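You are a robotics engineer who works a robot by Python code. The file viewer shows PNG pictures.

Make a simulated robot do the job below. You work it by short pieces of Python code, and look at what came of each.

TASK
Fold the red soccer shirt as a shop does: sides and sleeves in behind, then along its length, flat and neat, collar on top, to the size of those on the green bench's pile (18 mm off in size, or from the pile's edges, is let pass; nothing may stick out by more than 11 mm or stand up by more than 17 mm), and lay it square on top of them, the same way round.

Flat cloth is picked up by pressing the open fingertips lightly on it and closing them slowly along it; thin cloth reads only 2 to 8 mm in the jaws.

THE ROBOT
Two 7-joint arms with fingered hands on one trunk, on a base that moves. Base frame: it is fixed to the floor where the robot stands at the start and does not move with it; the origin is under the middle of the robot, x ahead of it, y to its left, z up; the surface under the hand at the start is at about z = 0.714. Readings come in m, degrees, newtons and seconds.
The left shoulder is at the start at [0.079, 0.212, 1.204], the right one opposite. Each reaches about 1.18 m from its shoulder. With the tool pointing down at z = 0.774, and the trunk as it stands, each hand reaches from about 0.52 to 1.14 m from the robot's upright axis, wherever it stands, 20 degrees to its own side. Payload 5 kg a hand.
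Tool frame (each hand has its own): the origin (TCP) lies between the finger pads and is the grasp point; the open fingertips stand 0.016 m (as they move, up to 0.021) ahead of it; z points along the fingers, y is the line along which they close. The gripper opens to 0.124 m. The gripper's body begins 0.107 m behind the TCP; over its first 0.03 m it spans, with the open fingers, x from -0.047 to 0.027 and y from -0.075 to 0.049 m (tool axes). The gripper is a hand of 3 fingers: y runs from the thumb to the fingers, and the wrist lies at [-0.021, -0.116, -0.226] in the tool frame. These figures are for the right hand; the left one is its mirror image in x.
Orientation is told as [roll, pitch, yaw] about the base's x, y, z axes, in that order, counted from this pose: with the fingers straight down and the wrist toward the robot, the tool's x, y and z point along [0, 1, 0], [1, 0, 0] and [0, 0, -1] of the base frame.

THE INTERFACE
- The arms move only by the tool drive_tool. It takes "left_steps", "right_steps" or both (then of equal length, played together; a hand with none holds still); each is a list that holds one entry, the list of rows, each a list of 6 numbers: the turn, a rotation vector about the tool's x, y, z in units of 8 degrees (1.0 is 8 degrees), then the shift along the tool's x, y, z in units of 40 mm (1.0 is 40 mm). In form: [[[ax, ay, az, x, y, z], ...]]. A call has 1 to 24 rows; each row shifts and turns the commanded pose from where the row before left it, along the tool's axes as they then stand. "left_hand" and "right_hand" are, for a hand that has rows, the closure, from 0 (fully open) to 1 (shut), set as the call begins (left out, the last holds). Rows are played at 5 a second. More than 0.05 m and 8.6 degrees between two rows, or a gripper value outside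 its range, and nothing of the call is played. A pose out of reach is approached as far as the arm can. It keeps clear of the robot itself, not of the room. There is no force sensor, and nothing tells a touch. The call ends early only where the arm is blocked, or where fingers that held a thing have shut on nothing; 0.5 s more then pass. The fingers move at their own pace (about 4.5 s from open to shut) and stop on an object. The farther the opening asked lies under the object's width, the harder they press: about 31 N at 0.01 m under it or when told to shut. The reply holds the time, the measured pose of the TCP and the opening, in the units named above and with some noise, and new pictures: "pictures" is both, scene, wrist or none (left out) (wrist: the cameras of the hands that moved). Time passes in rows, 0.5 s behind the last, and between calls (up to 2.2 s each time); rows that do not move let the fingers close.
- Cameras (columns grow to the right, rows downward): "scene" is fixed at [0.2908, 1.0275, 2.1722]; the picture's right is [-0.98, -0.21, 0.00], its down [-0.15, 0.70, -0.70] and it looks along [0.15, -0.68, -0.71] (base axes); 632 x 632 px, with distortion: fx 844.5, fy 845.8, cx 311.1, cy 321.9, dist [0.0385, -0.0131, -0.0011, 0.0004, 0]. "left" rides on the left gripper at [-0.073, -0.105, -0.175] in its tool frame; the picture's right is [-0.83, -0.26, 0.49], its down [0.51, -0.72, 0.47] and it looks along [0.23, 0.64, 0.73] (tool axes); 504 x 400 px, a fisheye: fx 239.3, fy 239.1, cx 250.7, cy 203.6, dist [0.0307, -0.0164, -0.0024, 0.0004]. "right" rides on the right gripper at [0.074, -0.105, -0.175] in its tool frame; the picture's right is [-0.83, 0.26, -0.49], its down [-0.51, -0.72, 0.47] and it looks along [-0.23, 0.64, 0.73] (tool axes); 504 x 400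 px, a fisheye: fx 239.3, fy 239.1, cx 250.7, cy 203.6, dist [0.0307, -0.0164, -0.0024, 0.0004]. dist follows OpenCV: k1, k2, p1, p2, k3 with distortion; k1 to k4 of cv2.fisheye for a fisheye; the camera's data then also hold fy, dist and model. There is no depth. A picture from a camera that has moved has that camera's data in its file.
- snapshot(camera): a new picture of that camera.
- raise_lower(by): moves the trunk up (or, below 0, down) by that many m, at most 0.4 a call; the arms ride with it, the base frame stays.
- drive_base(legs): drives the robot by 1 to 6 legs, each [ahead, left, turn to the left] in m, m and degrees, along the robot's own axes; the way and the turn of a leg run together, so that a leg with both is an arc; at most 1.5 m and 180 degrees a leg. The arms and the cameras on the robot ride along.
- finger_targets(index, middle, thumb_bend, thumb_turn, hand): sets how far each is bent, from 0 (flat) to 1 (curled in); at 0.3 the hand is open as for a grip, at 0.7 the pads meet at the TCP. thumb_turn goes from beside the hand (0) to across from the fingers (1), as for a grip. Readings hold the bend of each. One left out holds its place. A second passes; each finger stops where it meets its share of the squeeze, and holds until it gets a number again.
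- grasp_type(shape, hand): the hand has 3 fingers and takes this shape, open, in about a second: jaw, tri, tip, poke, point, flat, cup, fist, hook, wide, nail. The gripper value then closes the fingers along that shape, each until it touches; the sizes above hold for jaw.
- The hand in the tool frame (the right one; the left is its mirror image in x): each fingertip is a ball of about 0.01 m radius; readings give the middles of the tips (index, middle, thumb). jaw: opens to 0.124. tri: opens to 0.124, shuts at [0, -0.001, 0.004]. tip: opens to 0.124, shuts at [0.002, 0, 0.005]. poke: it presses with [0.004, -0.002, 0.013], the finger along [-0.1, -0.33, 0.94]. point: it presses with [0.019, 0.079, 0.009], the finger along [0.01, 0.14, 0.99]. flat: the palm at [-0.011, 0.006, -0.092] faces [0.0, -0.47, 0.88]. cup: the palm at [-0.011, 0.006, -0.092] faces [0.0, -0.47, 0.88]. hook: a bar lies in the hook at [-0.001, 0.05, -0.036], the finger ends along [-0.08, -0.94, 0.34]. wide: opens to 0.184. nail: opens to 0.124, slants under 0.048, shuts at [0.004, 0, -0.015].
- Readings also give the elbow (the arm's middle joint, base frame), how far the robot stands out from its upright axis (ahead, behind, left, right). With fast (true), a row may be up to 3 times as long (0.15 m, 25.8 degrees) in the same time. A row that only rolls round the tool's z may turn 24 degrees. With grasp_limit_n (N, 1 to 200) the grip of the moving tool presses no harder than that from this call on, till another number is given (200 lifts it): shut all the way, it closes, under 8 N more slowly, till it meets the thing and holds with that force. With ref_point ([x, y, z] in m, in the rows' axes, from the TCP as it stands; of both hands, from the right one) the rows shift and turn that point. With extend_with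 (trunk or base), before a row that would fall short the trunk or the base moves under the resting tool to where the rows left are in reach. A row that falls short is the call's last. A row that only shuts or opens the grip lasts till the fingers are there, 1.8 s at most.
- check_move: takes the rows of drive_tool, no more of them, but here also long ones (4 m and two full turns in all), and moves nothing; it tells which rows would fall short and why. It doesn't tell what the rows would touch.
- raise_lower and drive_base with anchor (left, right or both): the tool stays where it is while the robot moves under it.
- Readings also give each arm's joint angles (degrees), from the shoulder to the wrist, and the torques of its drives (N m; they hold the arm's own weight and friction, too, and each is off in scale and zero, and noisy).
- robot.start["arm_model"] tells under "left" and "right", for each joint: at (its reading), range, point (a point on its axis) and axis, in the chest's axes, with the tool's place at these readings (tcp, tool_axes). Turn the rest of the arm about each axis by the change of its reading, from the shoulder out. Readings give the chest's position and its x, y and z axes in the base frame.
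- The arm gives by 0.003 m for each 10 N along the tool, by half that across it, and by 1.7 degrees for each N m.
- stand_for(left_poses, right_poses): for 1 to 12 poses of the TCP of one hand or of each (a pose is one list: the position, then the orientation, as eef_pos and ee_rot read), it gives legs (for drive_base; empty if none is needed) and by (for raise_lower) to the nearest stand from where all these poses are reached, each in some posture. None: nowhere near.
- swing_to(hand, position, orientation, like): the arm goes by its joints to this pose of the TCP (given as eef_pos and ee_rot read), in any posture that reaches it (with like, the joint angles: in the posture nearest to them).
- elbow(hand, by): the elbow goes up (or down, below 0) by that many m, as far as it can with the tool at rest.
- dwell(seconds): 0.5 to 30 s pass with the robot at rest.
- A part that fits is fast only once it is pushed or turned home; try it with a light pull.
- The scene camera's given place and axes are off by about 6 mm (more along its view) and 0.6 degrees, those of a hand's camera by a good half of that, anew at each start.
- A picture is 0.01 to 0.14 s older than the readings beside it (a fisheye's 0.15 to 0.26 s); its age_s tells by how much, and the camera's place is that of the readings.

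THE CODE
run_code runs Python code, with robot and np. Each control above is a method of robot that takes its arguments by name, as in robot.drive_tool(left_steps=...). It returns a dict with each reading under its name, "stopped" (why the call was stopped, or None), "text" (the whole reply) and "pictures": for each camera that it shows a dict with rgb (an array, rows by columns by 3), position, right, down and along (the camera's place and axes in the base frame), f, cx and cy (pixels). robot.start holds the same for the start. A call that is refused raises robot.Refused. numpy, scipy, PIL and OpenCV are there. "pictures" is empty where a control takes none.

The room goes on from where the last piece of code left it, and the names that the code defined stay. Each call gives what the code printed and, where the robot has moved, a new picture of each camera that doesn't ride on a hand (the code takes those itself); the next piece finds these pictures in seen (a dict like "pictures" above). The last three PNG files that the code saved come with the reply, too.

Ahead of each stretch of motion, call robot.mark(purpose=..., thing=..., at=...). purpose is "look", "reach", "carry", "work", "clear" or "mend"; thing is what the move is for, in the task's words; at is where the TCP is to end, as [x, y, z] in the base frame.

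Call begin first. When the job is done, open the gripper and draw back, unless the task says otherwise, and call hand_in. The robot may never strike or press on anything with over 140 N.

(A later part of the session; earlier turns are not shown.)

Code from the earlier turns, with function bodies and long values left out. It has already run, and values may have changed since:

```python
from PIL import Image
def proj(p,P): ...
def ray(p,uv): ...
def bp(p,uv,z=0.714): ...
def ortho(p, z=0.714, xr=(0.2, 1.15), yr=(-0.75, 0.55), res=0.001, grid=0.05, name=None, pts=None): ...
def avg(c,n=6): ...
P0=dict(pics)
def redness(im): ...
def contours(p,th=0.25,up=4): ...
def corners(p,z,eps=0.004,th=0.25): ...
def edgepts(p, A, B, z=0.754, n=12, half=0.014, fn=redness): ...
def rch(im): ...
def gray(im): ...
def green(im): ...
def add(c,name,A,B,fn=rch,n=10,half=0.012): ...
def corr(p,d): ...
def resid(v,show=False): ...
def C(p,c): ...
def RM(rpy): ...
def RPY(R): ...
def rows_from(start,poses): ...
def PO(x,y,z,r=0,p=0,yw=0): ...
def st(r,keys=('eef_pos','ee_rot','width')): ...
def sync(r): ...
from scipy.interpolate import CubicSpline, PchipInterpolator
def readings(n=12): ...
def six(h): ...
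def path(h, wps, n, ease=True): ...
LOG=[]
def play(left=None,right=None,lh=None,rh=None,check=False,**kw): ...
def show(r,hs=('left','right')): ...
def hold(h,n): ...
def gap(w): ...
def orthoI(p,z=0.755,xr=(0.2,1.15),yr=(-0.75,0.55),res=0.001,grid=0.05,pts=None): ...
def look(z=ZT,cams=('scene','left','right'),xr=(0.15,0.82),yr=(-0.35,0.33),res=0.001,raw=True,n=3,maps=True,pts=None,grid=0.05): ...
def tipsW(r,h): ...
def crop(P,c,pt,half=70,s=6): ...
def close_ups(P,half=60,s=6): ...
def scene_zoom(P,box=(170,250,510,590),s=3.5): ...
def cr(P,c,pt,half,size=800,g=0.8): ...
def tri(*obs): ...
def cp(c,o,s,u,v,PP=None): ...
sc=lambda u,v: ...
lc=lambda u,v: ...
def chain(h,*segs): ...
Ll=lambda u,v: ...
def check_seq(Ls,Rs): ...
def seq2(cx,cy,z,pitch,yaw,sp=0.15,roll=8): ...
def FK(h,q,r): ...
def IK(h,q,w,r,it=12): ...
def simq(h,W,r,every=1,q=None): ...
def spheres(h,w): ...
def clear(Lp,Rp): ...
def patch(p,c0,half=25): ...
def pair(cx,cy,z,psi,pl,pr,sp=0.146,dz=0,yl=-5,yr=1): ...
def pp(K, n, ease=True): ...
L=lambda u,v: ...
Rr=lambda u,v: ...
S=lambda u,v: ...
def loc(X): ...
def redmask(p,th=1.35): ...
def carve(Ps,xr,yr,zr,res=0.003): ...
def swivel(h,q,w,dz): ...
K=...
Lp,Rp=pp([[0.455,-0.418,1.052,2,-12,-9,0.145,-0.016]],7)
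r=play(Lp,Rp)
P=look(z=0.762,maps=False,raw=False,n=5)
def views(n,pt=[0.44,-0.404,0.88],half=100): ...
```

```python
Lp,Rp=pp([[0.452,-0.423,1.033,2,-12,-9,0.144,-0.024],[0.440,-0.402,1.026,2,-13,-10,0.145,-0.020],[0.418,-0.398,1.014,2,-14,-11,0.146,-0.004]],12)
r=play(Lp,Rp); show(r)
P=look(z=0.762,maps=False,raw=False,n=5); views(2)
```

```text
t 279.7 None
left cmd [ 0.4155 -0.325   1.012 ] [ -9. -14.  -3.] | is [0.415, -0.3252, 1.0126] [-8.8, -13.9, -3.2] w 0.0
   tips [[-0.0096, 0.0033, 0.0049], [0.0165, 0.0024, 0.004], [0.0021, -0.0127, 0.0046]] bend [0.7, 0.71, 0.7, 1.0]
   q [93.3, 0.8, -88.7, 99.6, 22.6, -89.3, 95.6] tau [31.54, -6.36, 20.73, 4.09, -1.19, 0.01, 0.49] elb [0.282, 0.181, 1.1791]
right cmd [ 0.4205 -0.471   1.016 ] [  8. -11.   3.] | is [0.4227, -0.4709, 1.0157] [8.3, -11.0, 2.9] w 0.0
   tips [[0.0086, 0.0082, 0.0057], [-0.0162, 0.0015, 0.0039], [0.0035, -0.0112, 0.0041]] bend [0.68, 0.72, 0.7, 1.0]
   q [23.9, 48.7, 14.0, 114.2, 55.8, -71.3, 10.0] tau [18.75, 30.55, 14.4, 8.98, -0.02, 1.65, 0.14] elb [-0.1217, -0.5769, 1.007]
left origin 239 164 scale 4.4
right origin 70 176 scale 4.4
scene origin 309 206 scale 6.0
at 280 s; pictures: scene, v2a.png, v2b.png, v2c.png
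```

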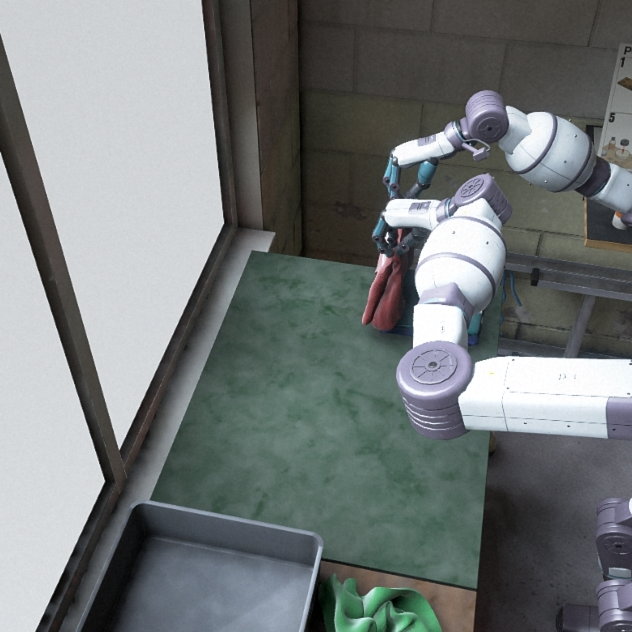

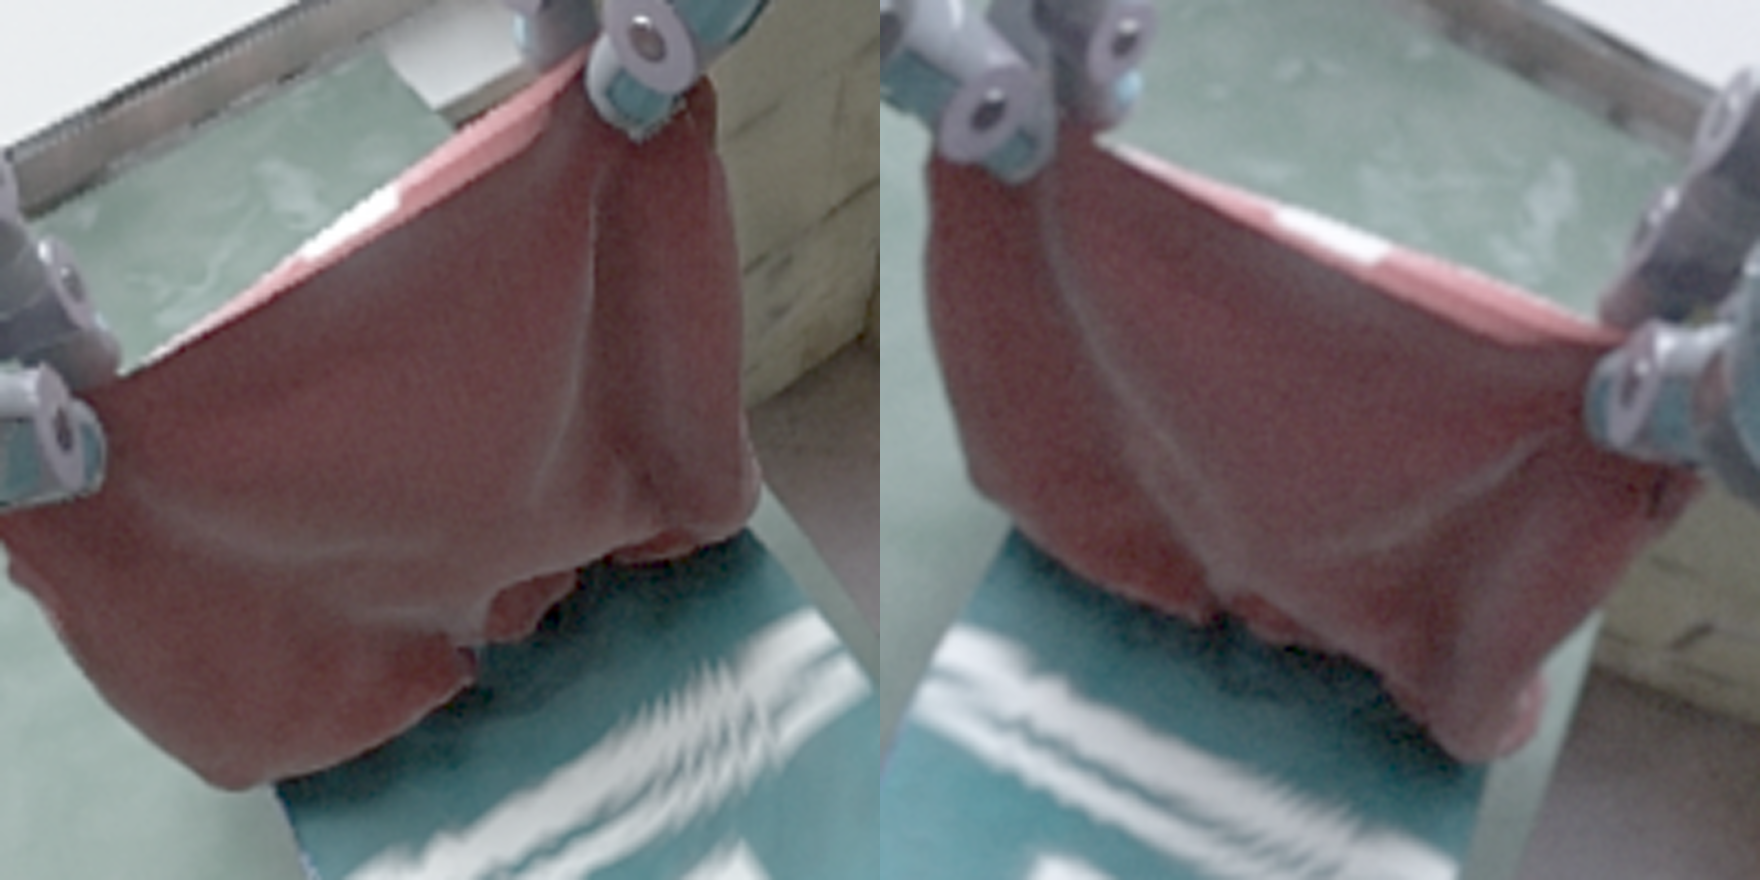

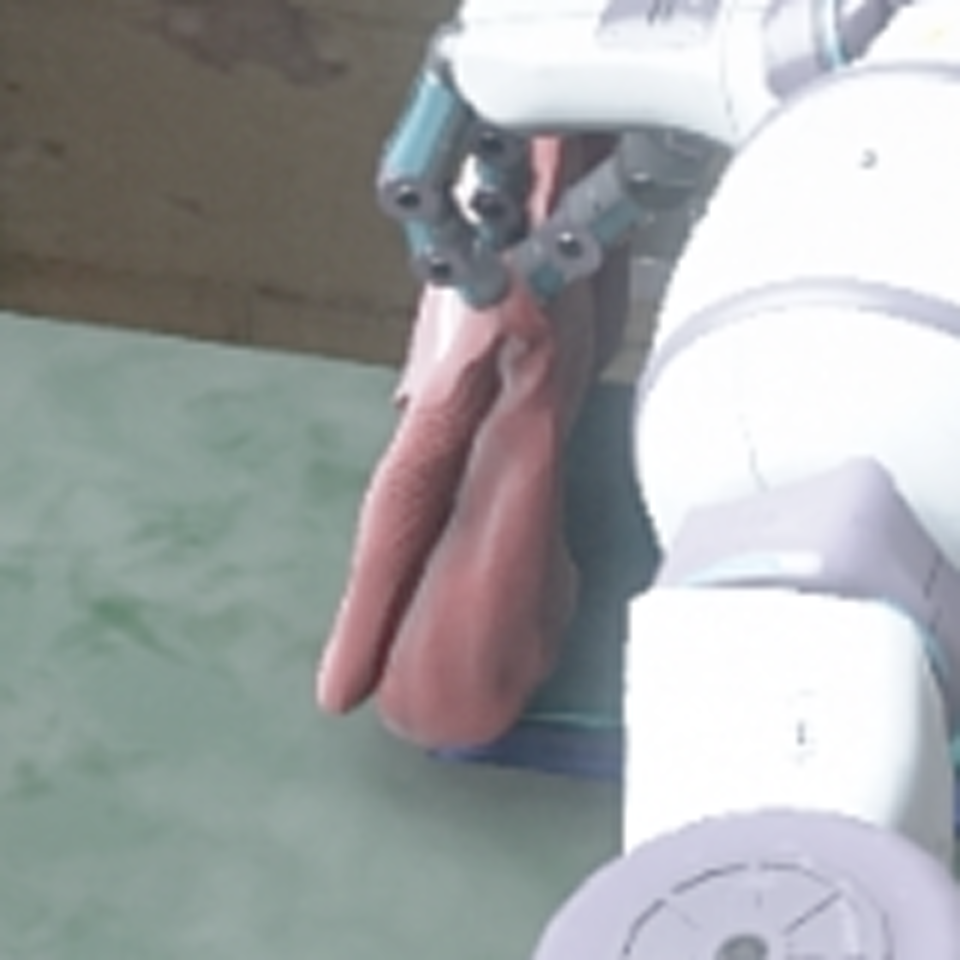

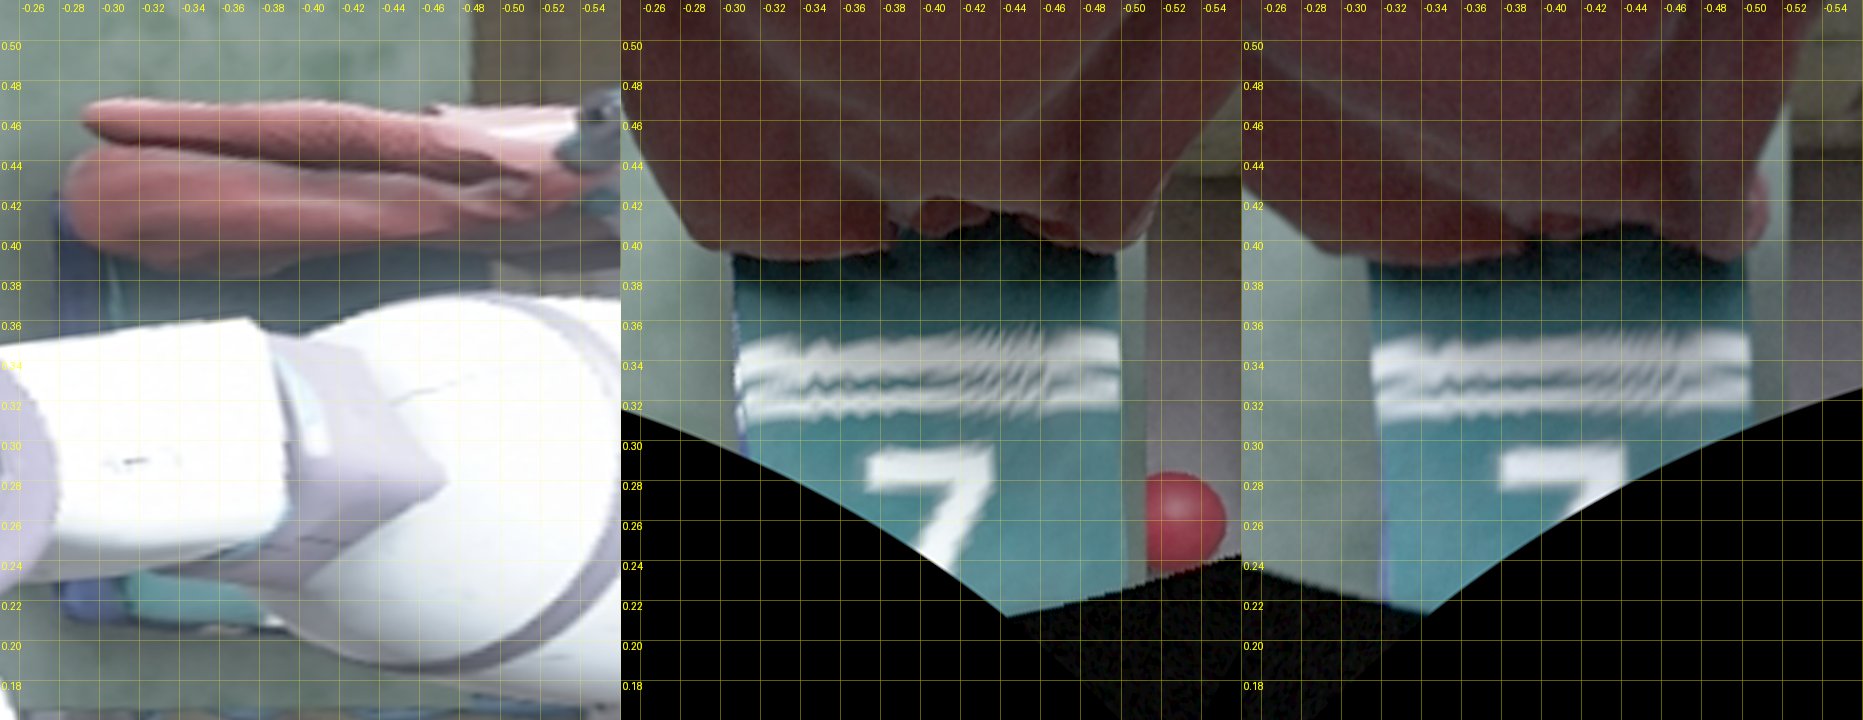

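```python
Lp,Rp=pp([[0.375,-0.410,1.013,2,-17,-14,0.146,0.0],[0.325,-0.414,0.998,2,-20,-17,0.146,0.002]],9)
r=play(Lp,Rp); show(r)
P=look(z=0.762,maps=False,raw=False,n=5); views(3,[0.38,-0.408,0.88],110)
```

```text
t 282.1 None
left cmd [ 0.3225 -0.341   0.999 ] [ -9. -20.  -3.] | is [0.3224, -0.341, 1.0002] [-8.9, -19.8, -3.2] w 0.0
   tips [[-0.0096, 0.0033, 0.0049], [0.0165, 0.0024, 0.004], [0.0021, -0.0127, 0.0046]] bend [0.7, 0.71, 0.7, 1.0]
   q [90.0, -3.1, -93.4, 108.0, 13.0, -100.0, 101.8] tau [25.79, -5.64, 18.65, 4.71, -1.18, -0.15, 0.37] elb [0.27, 0.149, 1.15]
right cmd [ 0.3275 -0.487   0.997 ] [  8. -17.   3.] | is [0.3292, -0.4866, 0.9965] [7.8, -16.9, 3.0] w 0.0
   tips [[0.0086, 0.0082, 0.0057], [-0.0162, 0.0015, 0.0039], [0.0035, -0.0112, 0.0041]] bend [0.68, 0.72, 0.7, 1.0]
   q [4.9, 42.0, 31.1, 124.3, 58.5, -66.0, 2.7] tau [9.28, 27.49, 13.26, 9.39, -0.05, 1.69, 0.19] elb [-0.237, -0.545, 0.9721]
left origin 213 146 scale 4.0
right origin 61 145 scale 4.0
scene origin 309 206 scale 6.0
at 282 s; pictures: scene, v3a.png, v3b.png, v3c.png
```

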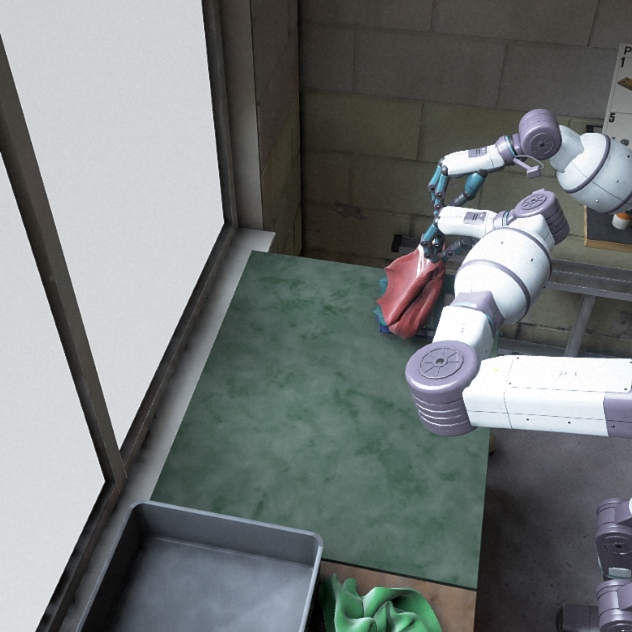

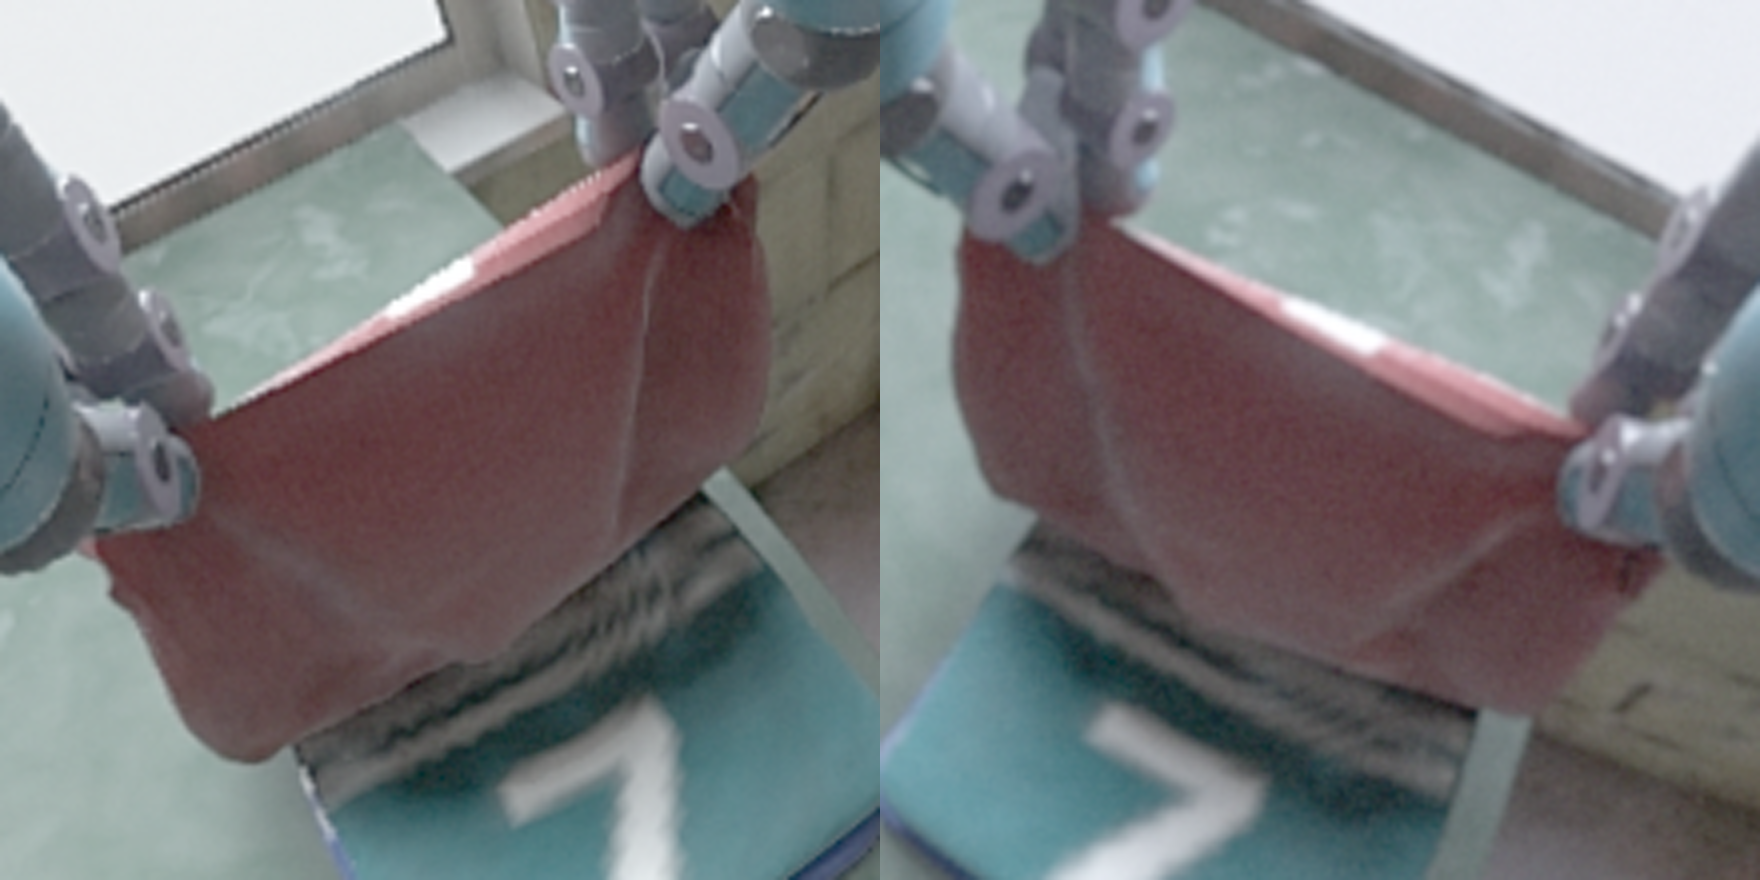

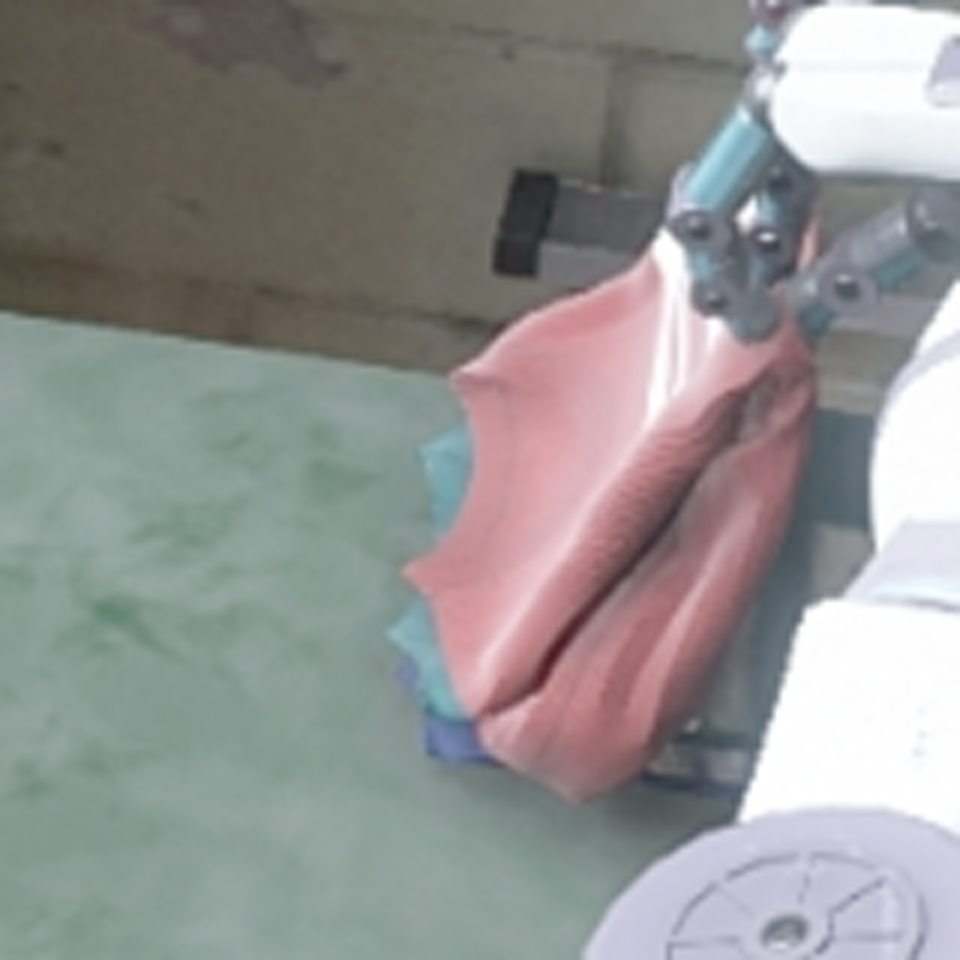

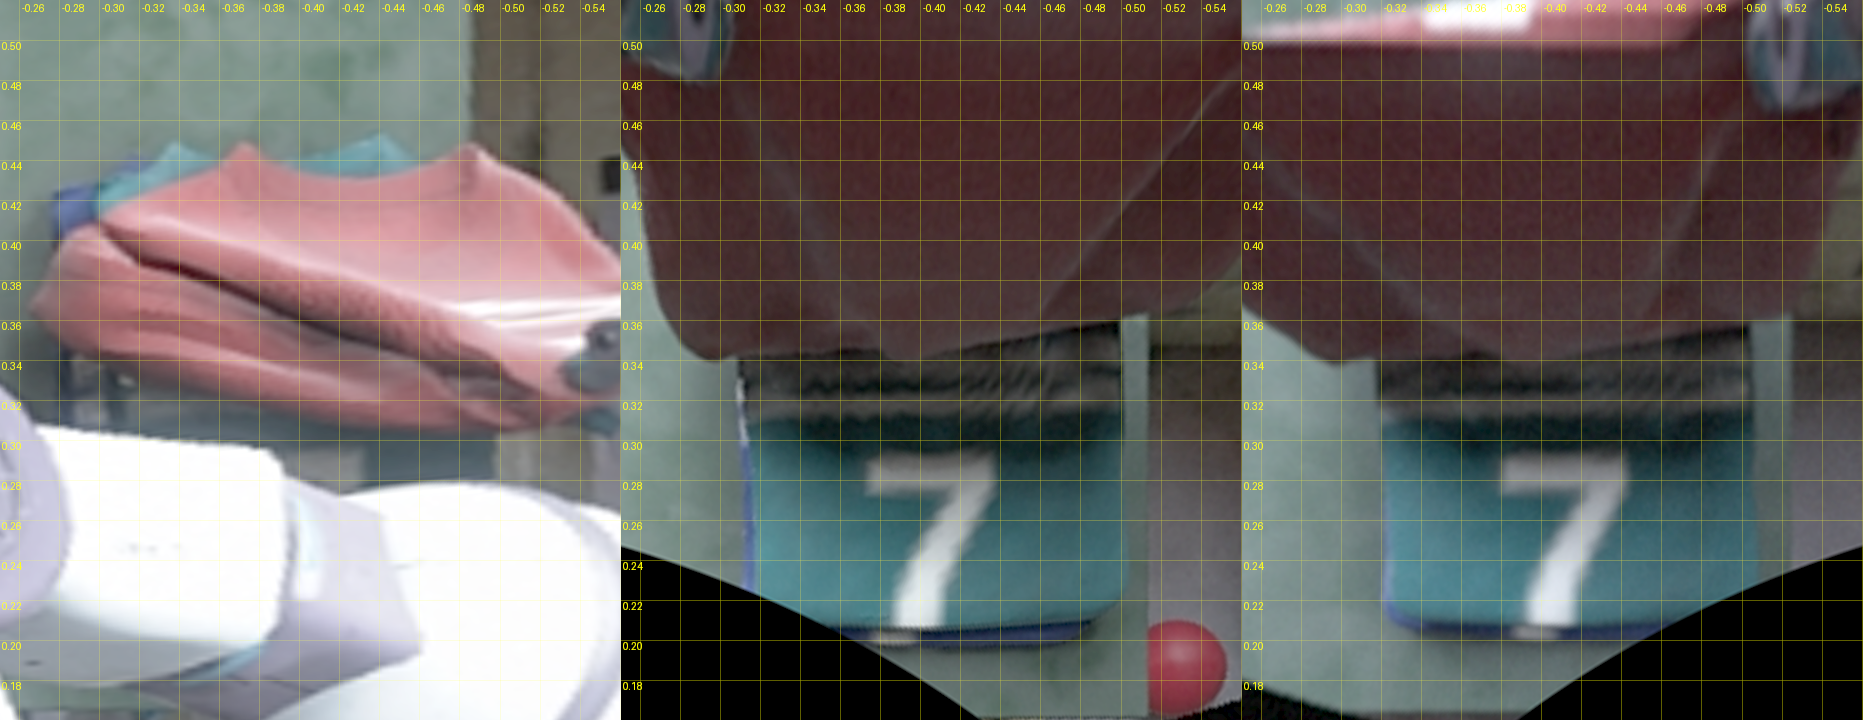

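```python
def pair(cx,cy,z,psi,pl,pr,sp=0.146,dz=0,yl=-5,yr=1,rl=-9,rr=8):
    d=np.array([-np.sin(np.radians(psi)),np.cos(np.radians(psi))])*sp/2
    return [cx+d[0],cy+d[1],z+dz/2,rl,pl,psi+yl],[cx-d[0],cy-d[1],z-dz/2,rr,pr,psi+yr]
def pp(K,n,ease=True):
    a,b=six('left'),six('right'); d=a[:2]-b[:2]; psi=np.degrees(np.arctan2(-d[0],d[1]))
    k0=[*(a[:2]+b[:2])/2,(a[2]+b[2])/2,psi,a[4],b[4],np.hypot(*d),a[2]-b[2],a[5]-psi,b[5]-psi,a[3],b[3]]
    dflt=[0]*6+[0.146,0,-5,1,-9,8]
    W=np.array([k0]+[list(k)+dflt[len(k):] for k in K],float)
    s=np.maximum(np.linalg.norm(np.diff(W[:,:3],axis=0),axis=1),np.abs(np.diff(W[:,3:6],axis=0)).max(1)/250)+1e-6; s=np.r_[0,np.cumsum(s)]/s.sum()
    t=np.arange(1,n+1)/n
    if ease: t=0.3*t+0.7*(0.5-0.5*np.cos(np.pi*t))
    V=[pair(*v) for v in PchipInterpolator(s,W)(t)]
    return np.array([v[0] for v in V]),np.array([v[1] for v in V])
Lp,Rp=pp([[0.385,-0.414,1.035,2,-16,-13,0.14,0,-5,1,-11,9],[0.44,-0.416,1.066,2,-13,-10,0.122,0,-4,2,-15,11],[0.46,-0.416,1.06,2,-12,-9,0.116,0,-3,2,-17,11]],14)
print(clear(Lp,Rp)); play(Lp,Rp,check=True)
```

```text
[np.float64(0.025), np.float64(0.026), np.float64(0.026), np.float64(0.027), np.float64(0.027), np.float64(0.028), np.float64(0.028), np.float64(0.029), np.float64(0.029), np.float64(0.029), np.float64(0.028), np.float64(0.027), np.float64(0.026), np.float64(0.026)]
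left_steps max step 0.017 1.1
right_steps max step 0.016 1.0
['every row is in reach']
at 282 s; pictures: scene
```

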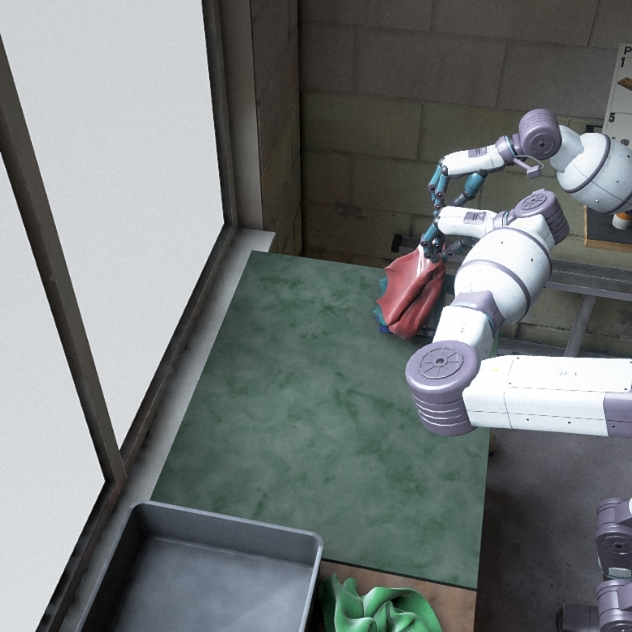

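```python
robot.mark(purpose='mend',thing='folded red shirt (hem spread past the pile)',at=[0.458,-0.358,1.06])
r=play(Lp,Rp); show(r)
P=look(z=0.762,maps=False,raw=False,n=5); views(4,[0.44,-0.41,0.9],110)
```

```text
t 285.5 None
left cmd [ 0.458 -0.358  1.06 ] [-17. -12.  -1.] | is [0.4576, -0.3582, 1.0614] [-17.0, -12.1, -1.0] w 0.0
   tips [[-0.0096, 0.0033, 0.0049], [0.0165, 0.0024, 0.004], [0.0021, -0.0127, 0.0046]] bend [0.7, 0.71, 0.7, 1.0]
   q [92.7, -0.8, -81.2, 93.6, 24.2, -83.4, 93.5] tau [31.47, -4.18, 20.24, 4.42, -1.36, 0.75, 0.49] elb [0.281, 0.1689, 1.1781]
right cmd [ 0.462 -0.474  1.06 ] [11. -9.  4.] | is [0.4638, -0.4745, 1.0595] [11.0, -9.2, 3.8] w 0.0
   tips [[0.0086, 0.0082, 0.0057], [-0.016, 0.0011, 0.0038], [0.0035, -0.0112, 0.0041]] bend [0.68, 0.72, 0.7, 1.0]
   q [35.3, 52.2, 7.0, 107.4, 61.4, -74.1, 10.7] tau [22.71, 29.03, 14.44, 8.99, 0.01, 1.76, 0.09] elb [-0.067, -0.593, 1.0431]
left origin 212 202 scale 4.0
right origin 54 197 scale 4.0
scene origin 309 206 scale 6.0
at 286 s; pictures: scene, v4a.png, v4b.png, v4c.png
```

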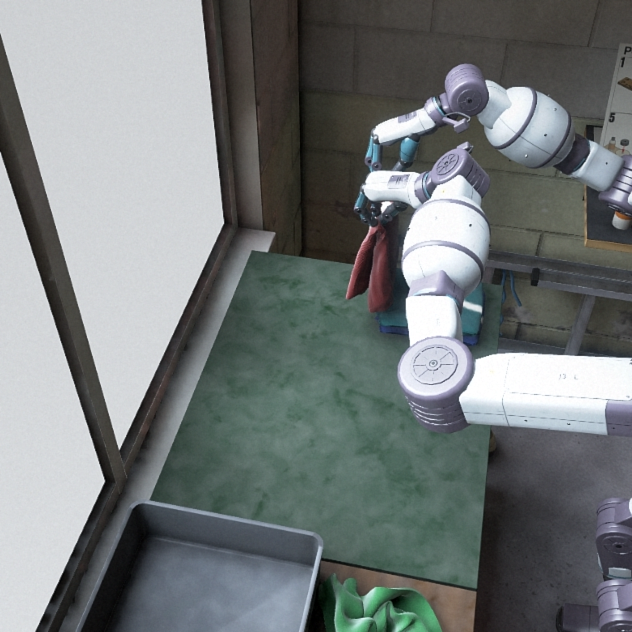

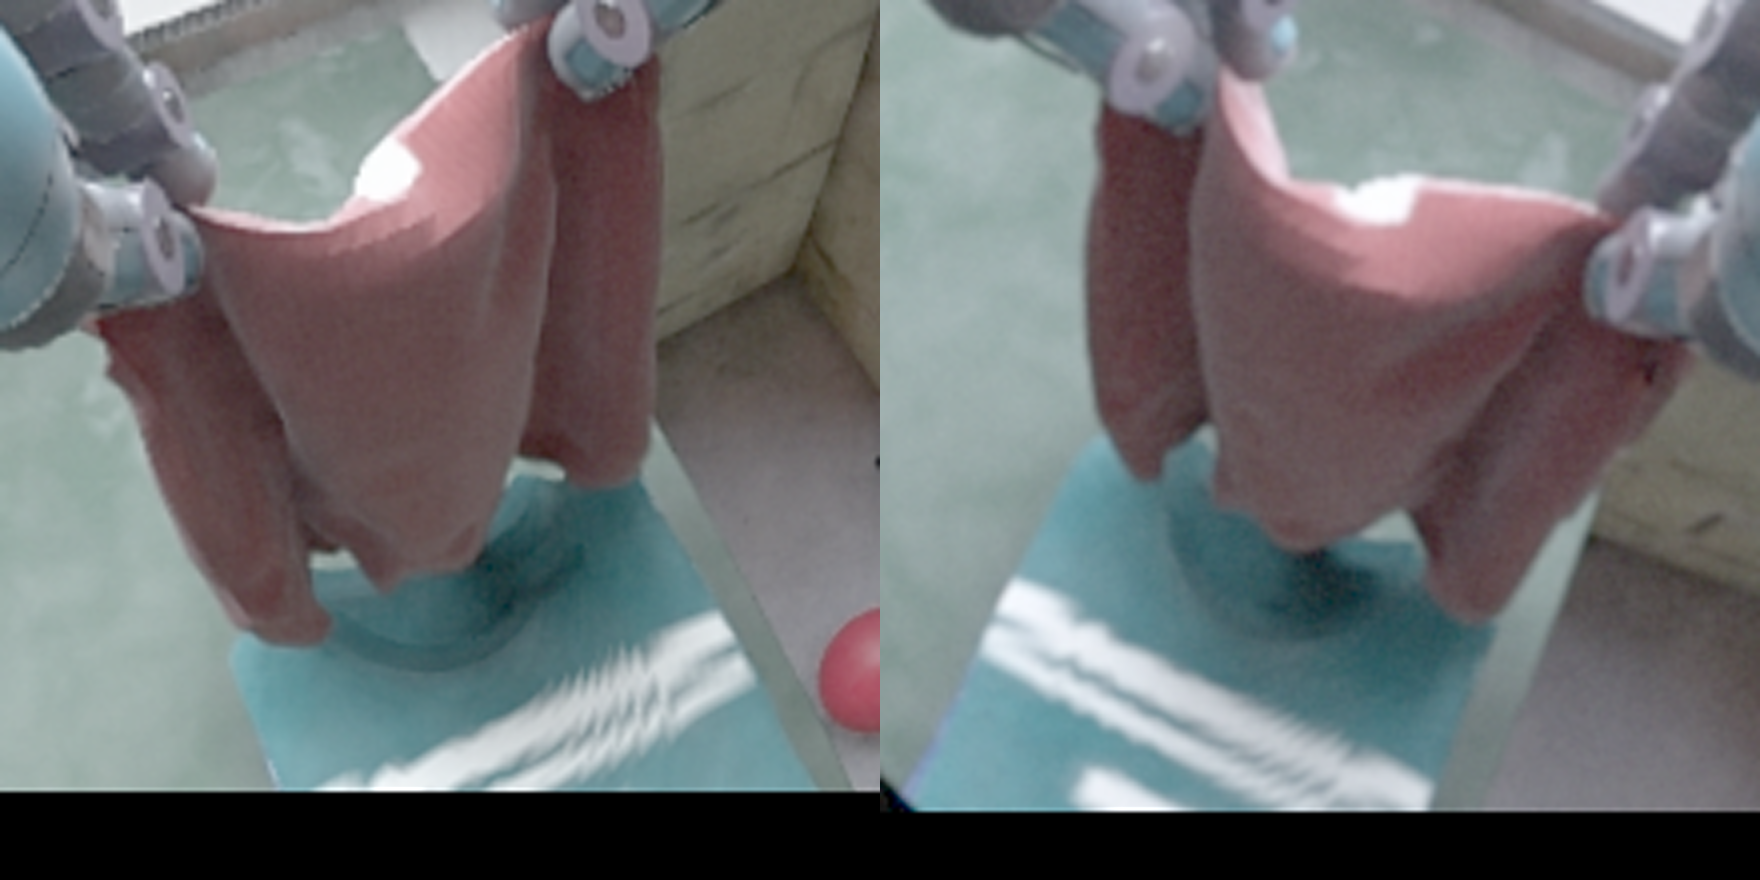

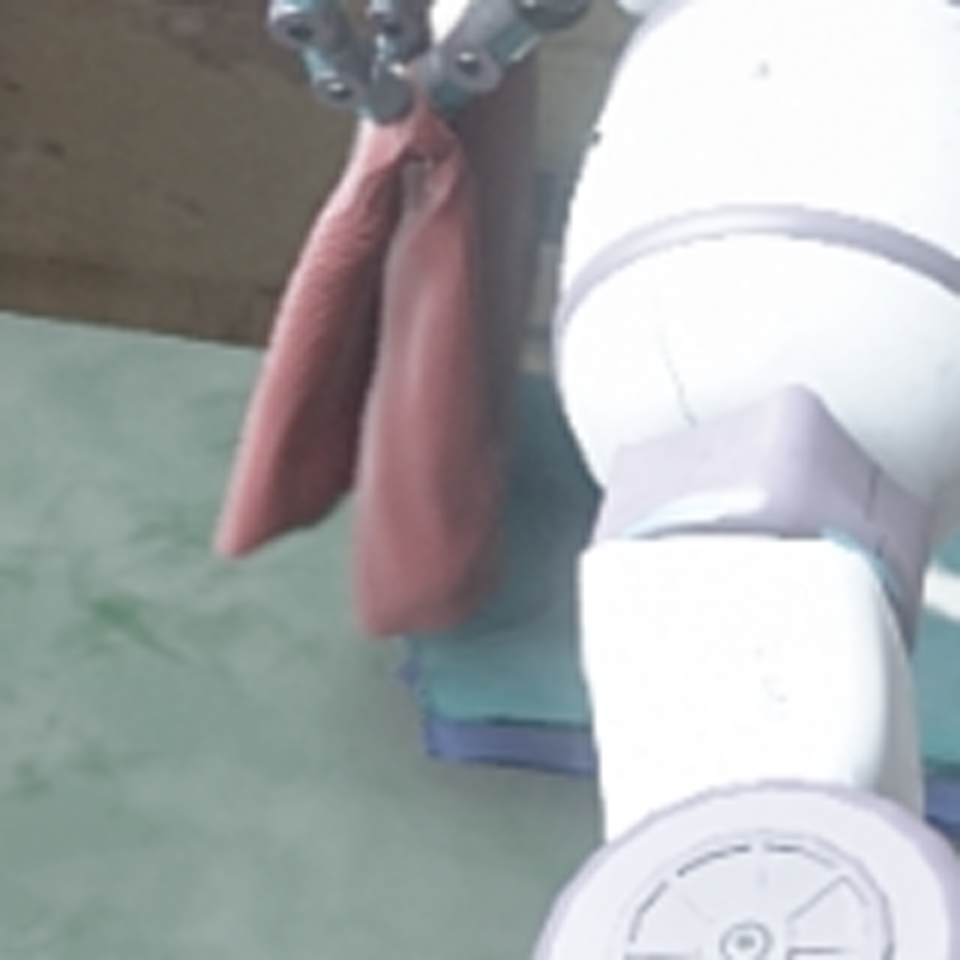

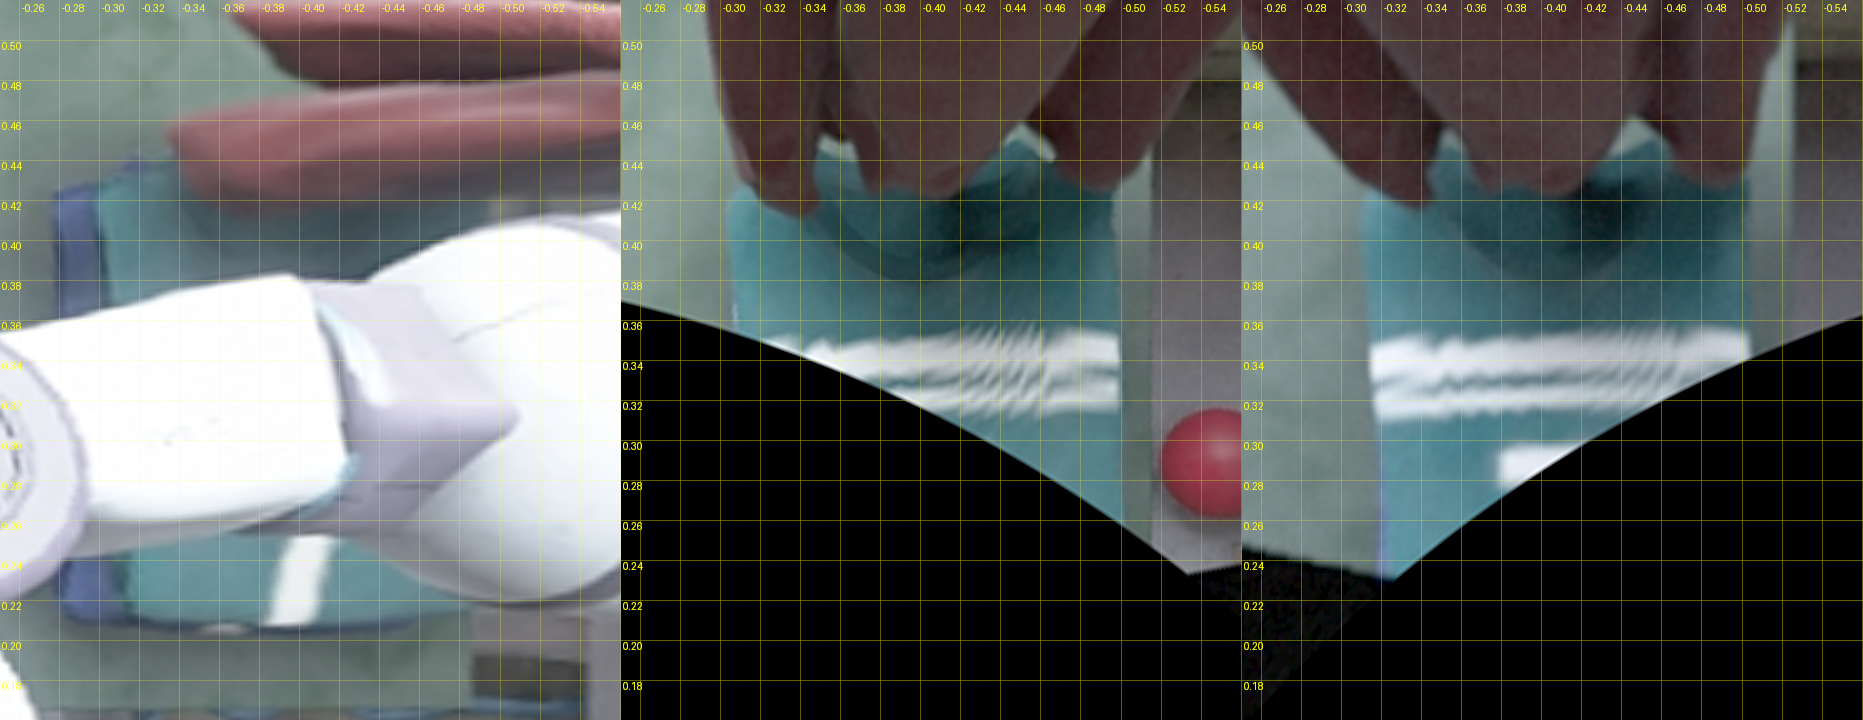

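```python
robot.mark(purpose='carry',thing='folded red shirt (onto the pile)',at=[0.213,-0.34,0.828])
nar=[0.116,0,-3,2,-17,11]
Lp,Rp=pp([[0.453,-0.413,1.037,2,-12,-9]+nar,[0.42,-0.413,1.018,2,-14,-11]+nar,[0.365,-0.413,0.992,2,-18,-15]+nar],12)
r=play(Lp,Rp); show(r)
P=look(z=0.762,maps=False,raw=False,n=5); views(5,[0.40,-0.41,0.89],110)
```

```text
t 289.2 None
left cmd [ 0.363 -0.355  0.992] [-17. -18.  -1.] | is [0.3629, -0.3551, 0.9929] [-16.7, -17.9, -1.1] w 0.0
   tips [[-0.0096, 0.0033, 0.0049], [0.0165, 0.0024, 0.004], [0.0021, -0.0127, 0.0046]] bend [0.7, 0.71, 0.7, 1.0]
   q [87.0, -0.7, -90.3, 104.1, 11.0, -90.5, 102.8] tau [26.73, -7.01, 20.14, 4.71, -1.49, 0.19, 0.38] elb [0.2641, 0.169, 1.1289]
right cmd [ 0.367 -0.471  0.992] [ 11. -15.   4.] | is [0.3689, -0.4714, 0.992] [11.0, -15.0, 4.2] w 0.0
   tips [[0.0086, 0.0082, 0.0057], [-0.016, 0.0011, 0.0038], [0.0035, -0.0112, 0.0041]] bend [0.68, 0.72, 0.7, 1.0]
   q [10.7, 45.8, 23.7, 119.1, 60.7, -64.9, 4.9] tau [13.12, 29.46, 13.28, 9.77, 0.36, 1.58, 0.12] elb [-0.1971, -0.5649, 0.988]
left origin 198 156 scale 4.0
right origin 75 155 scale 4.0
scene origin 309 206 scale 6.0
at 290 s; pictures: scene, v5a.png, v5b.png, v5c.png
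```

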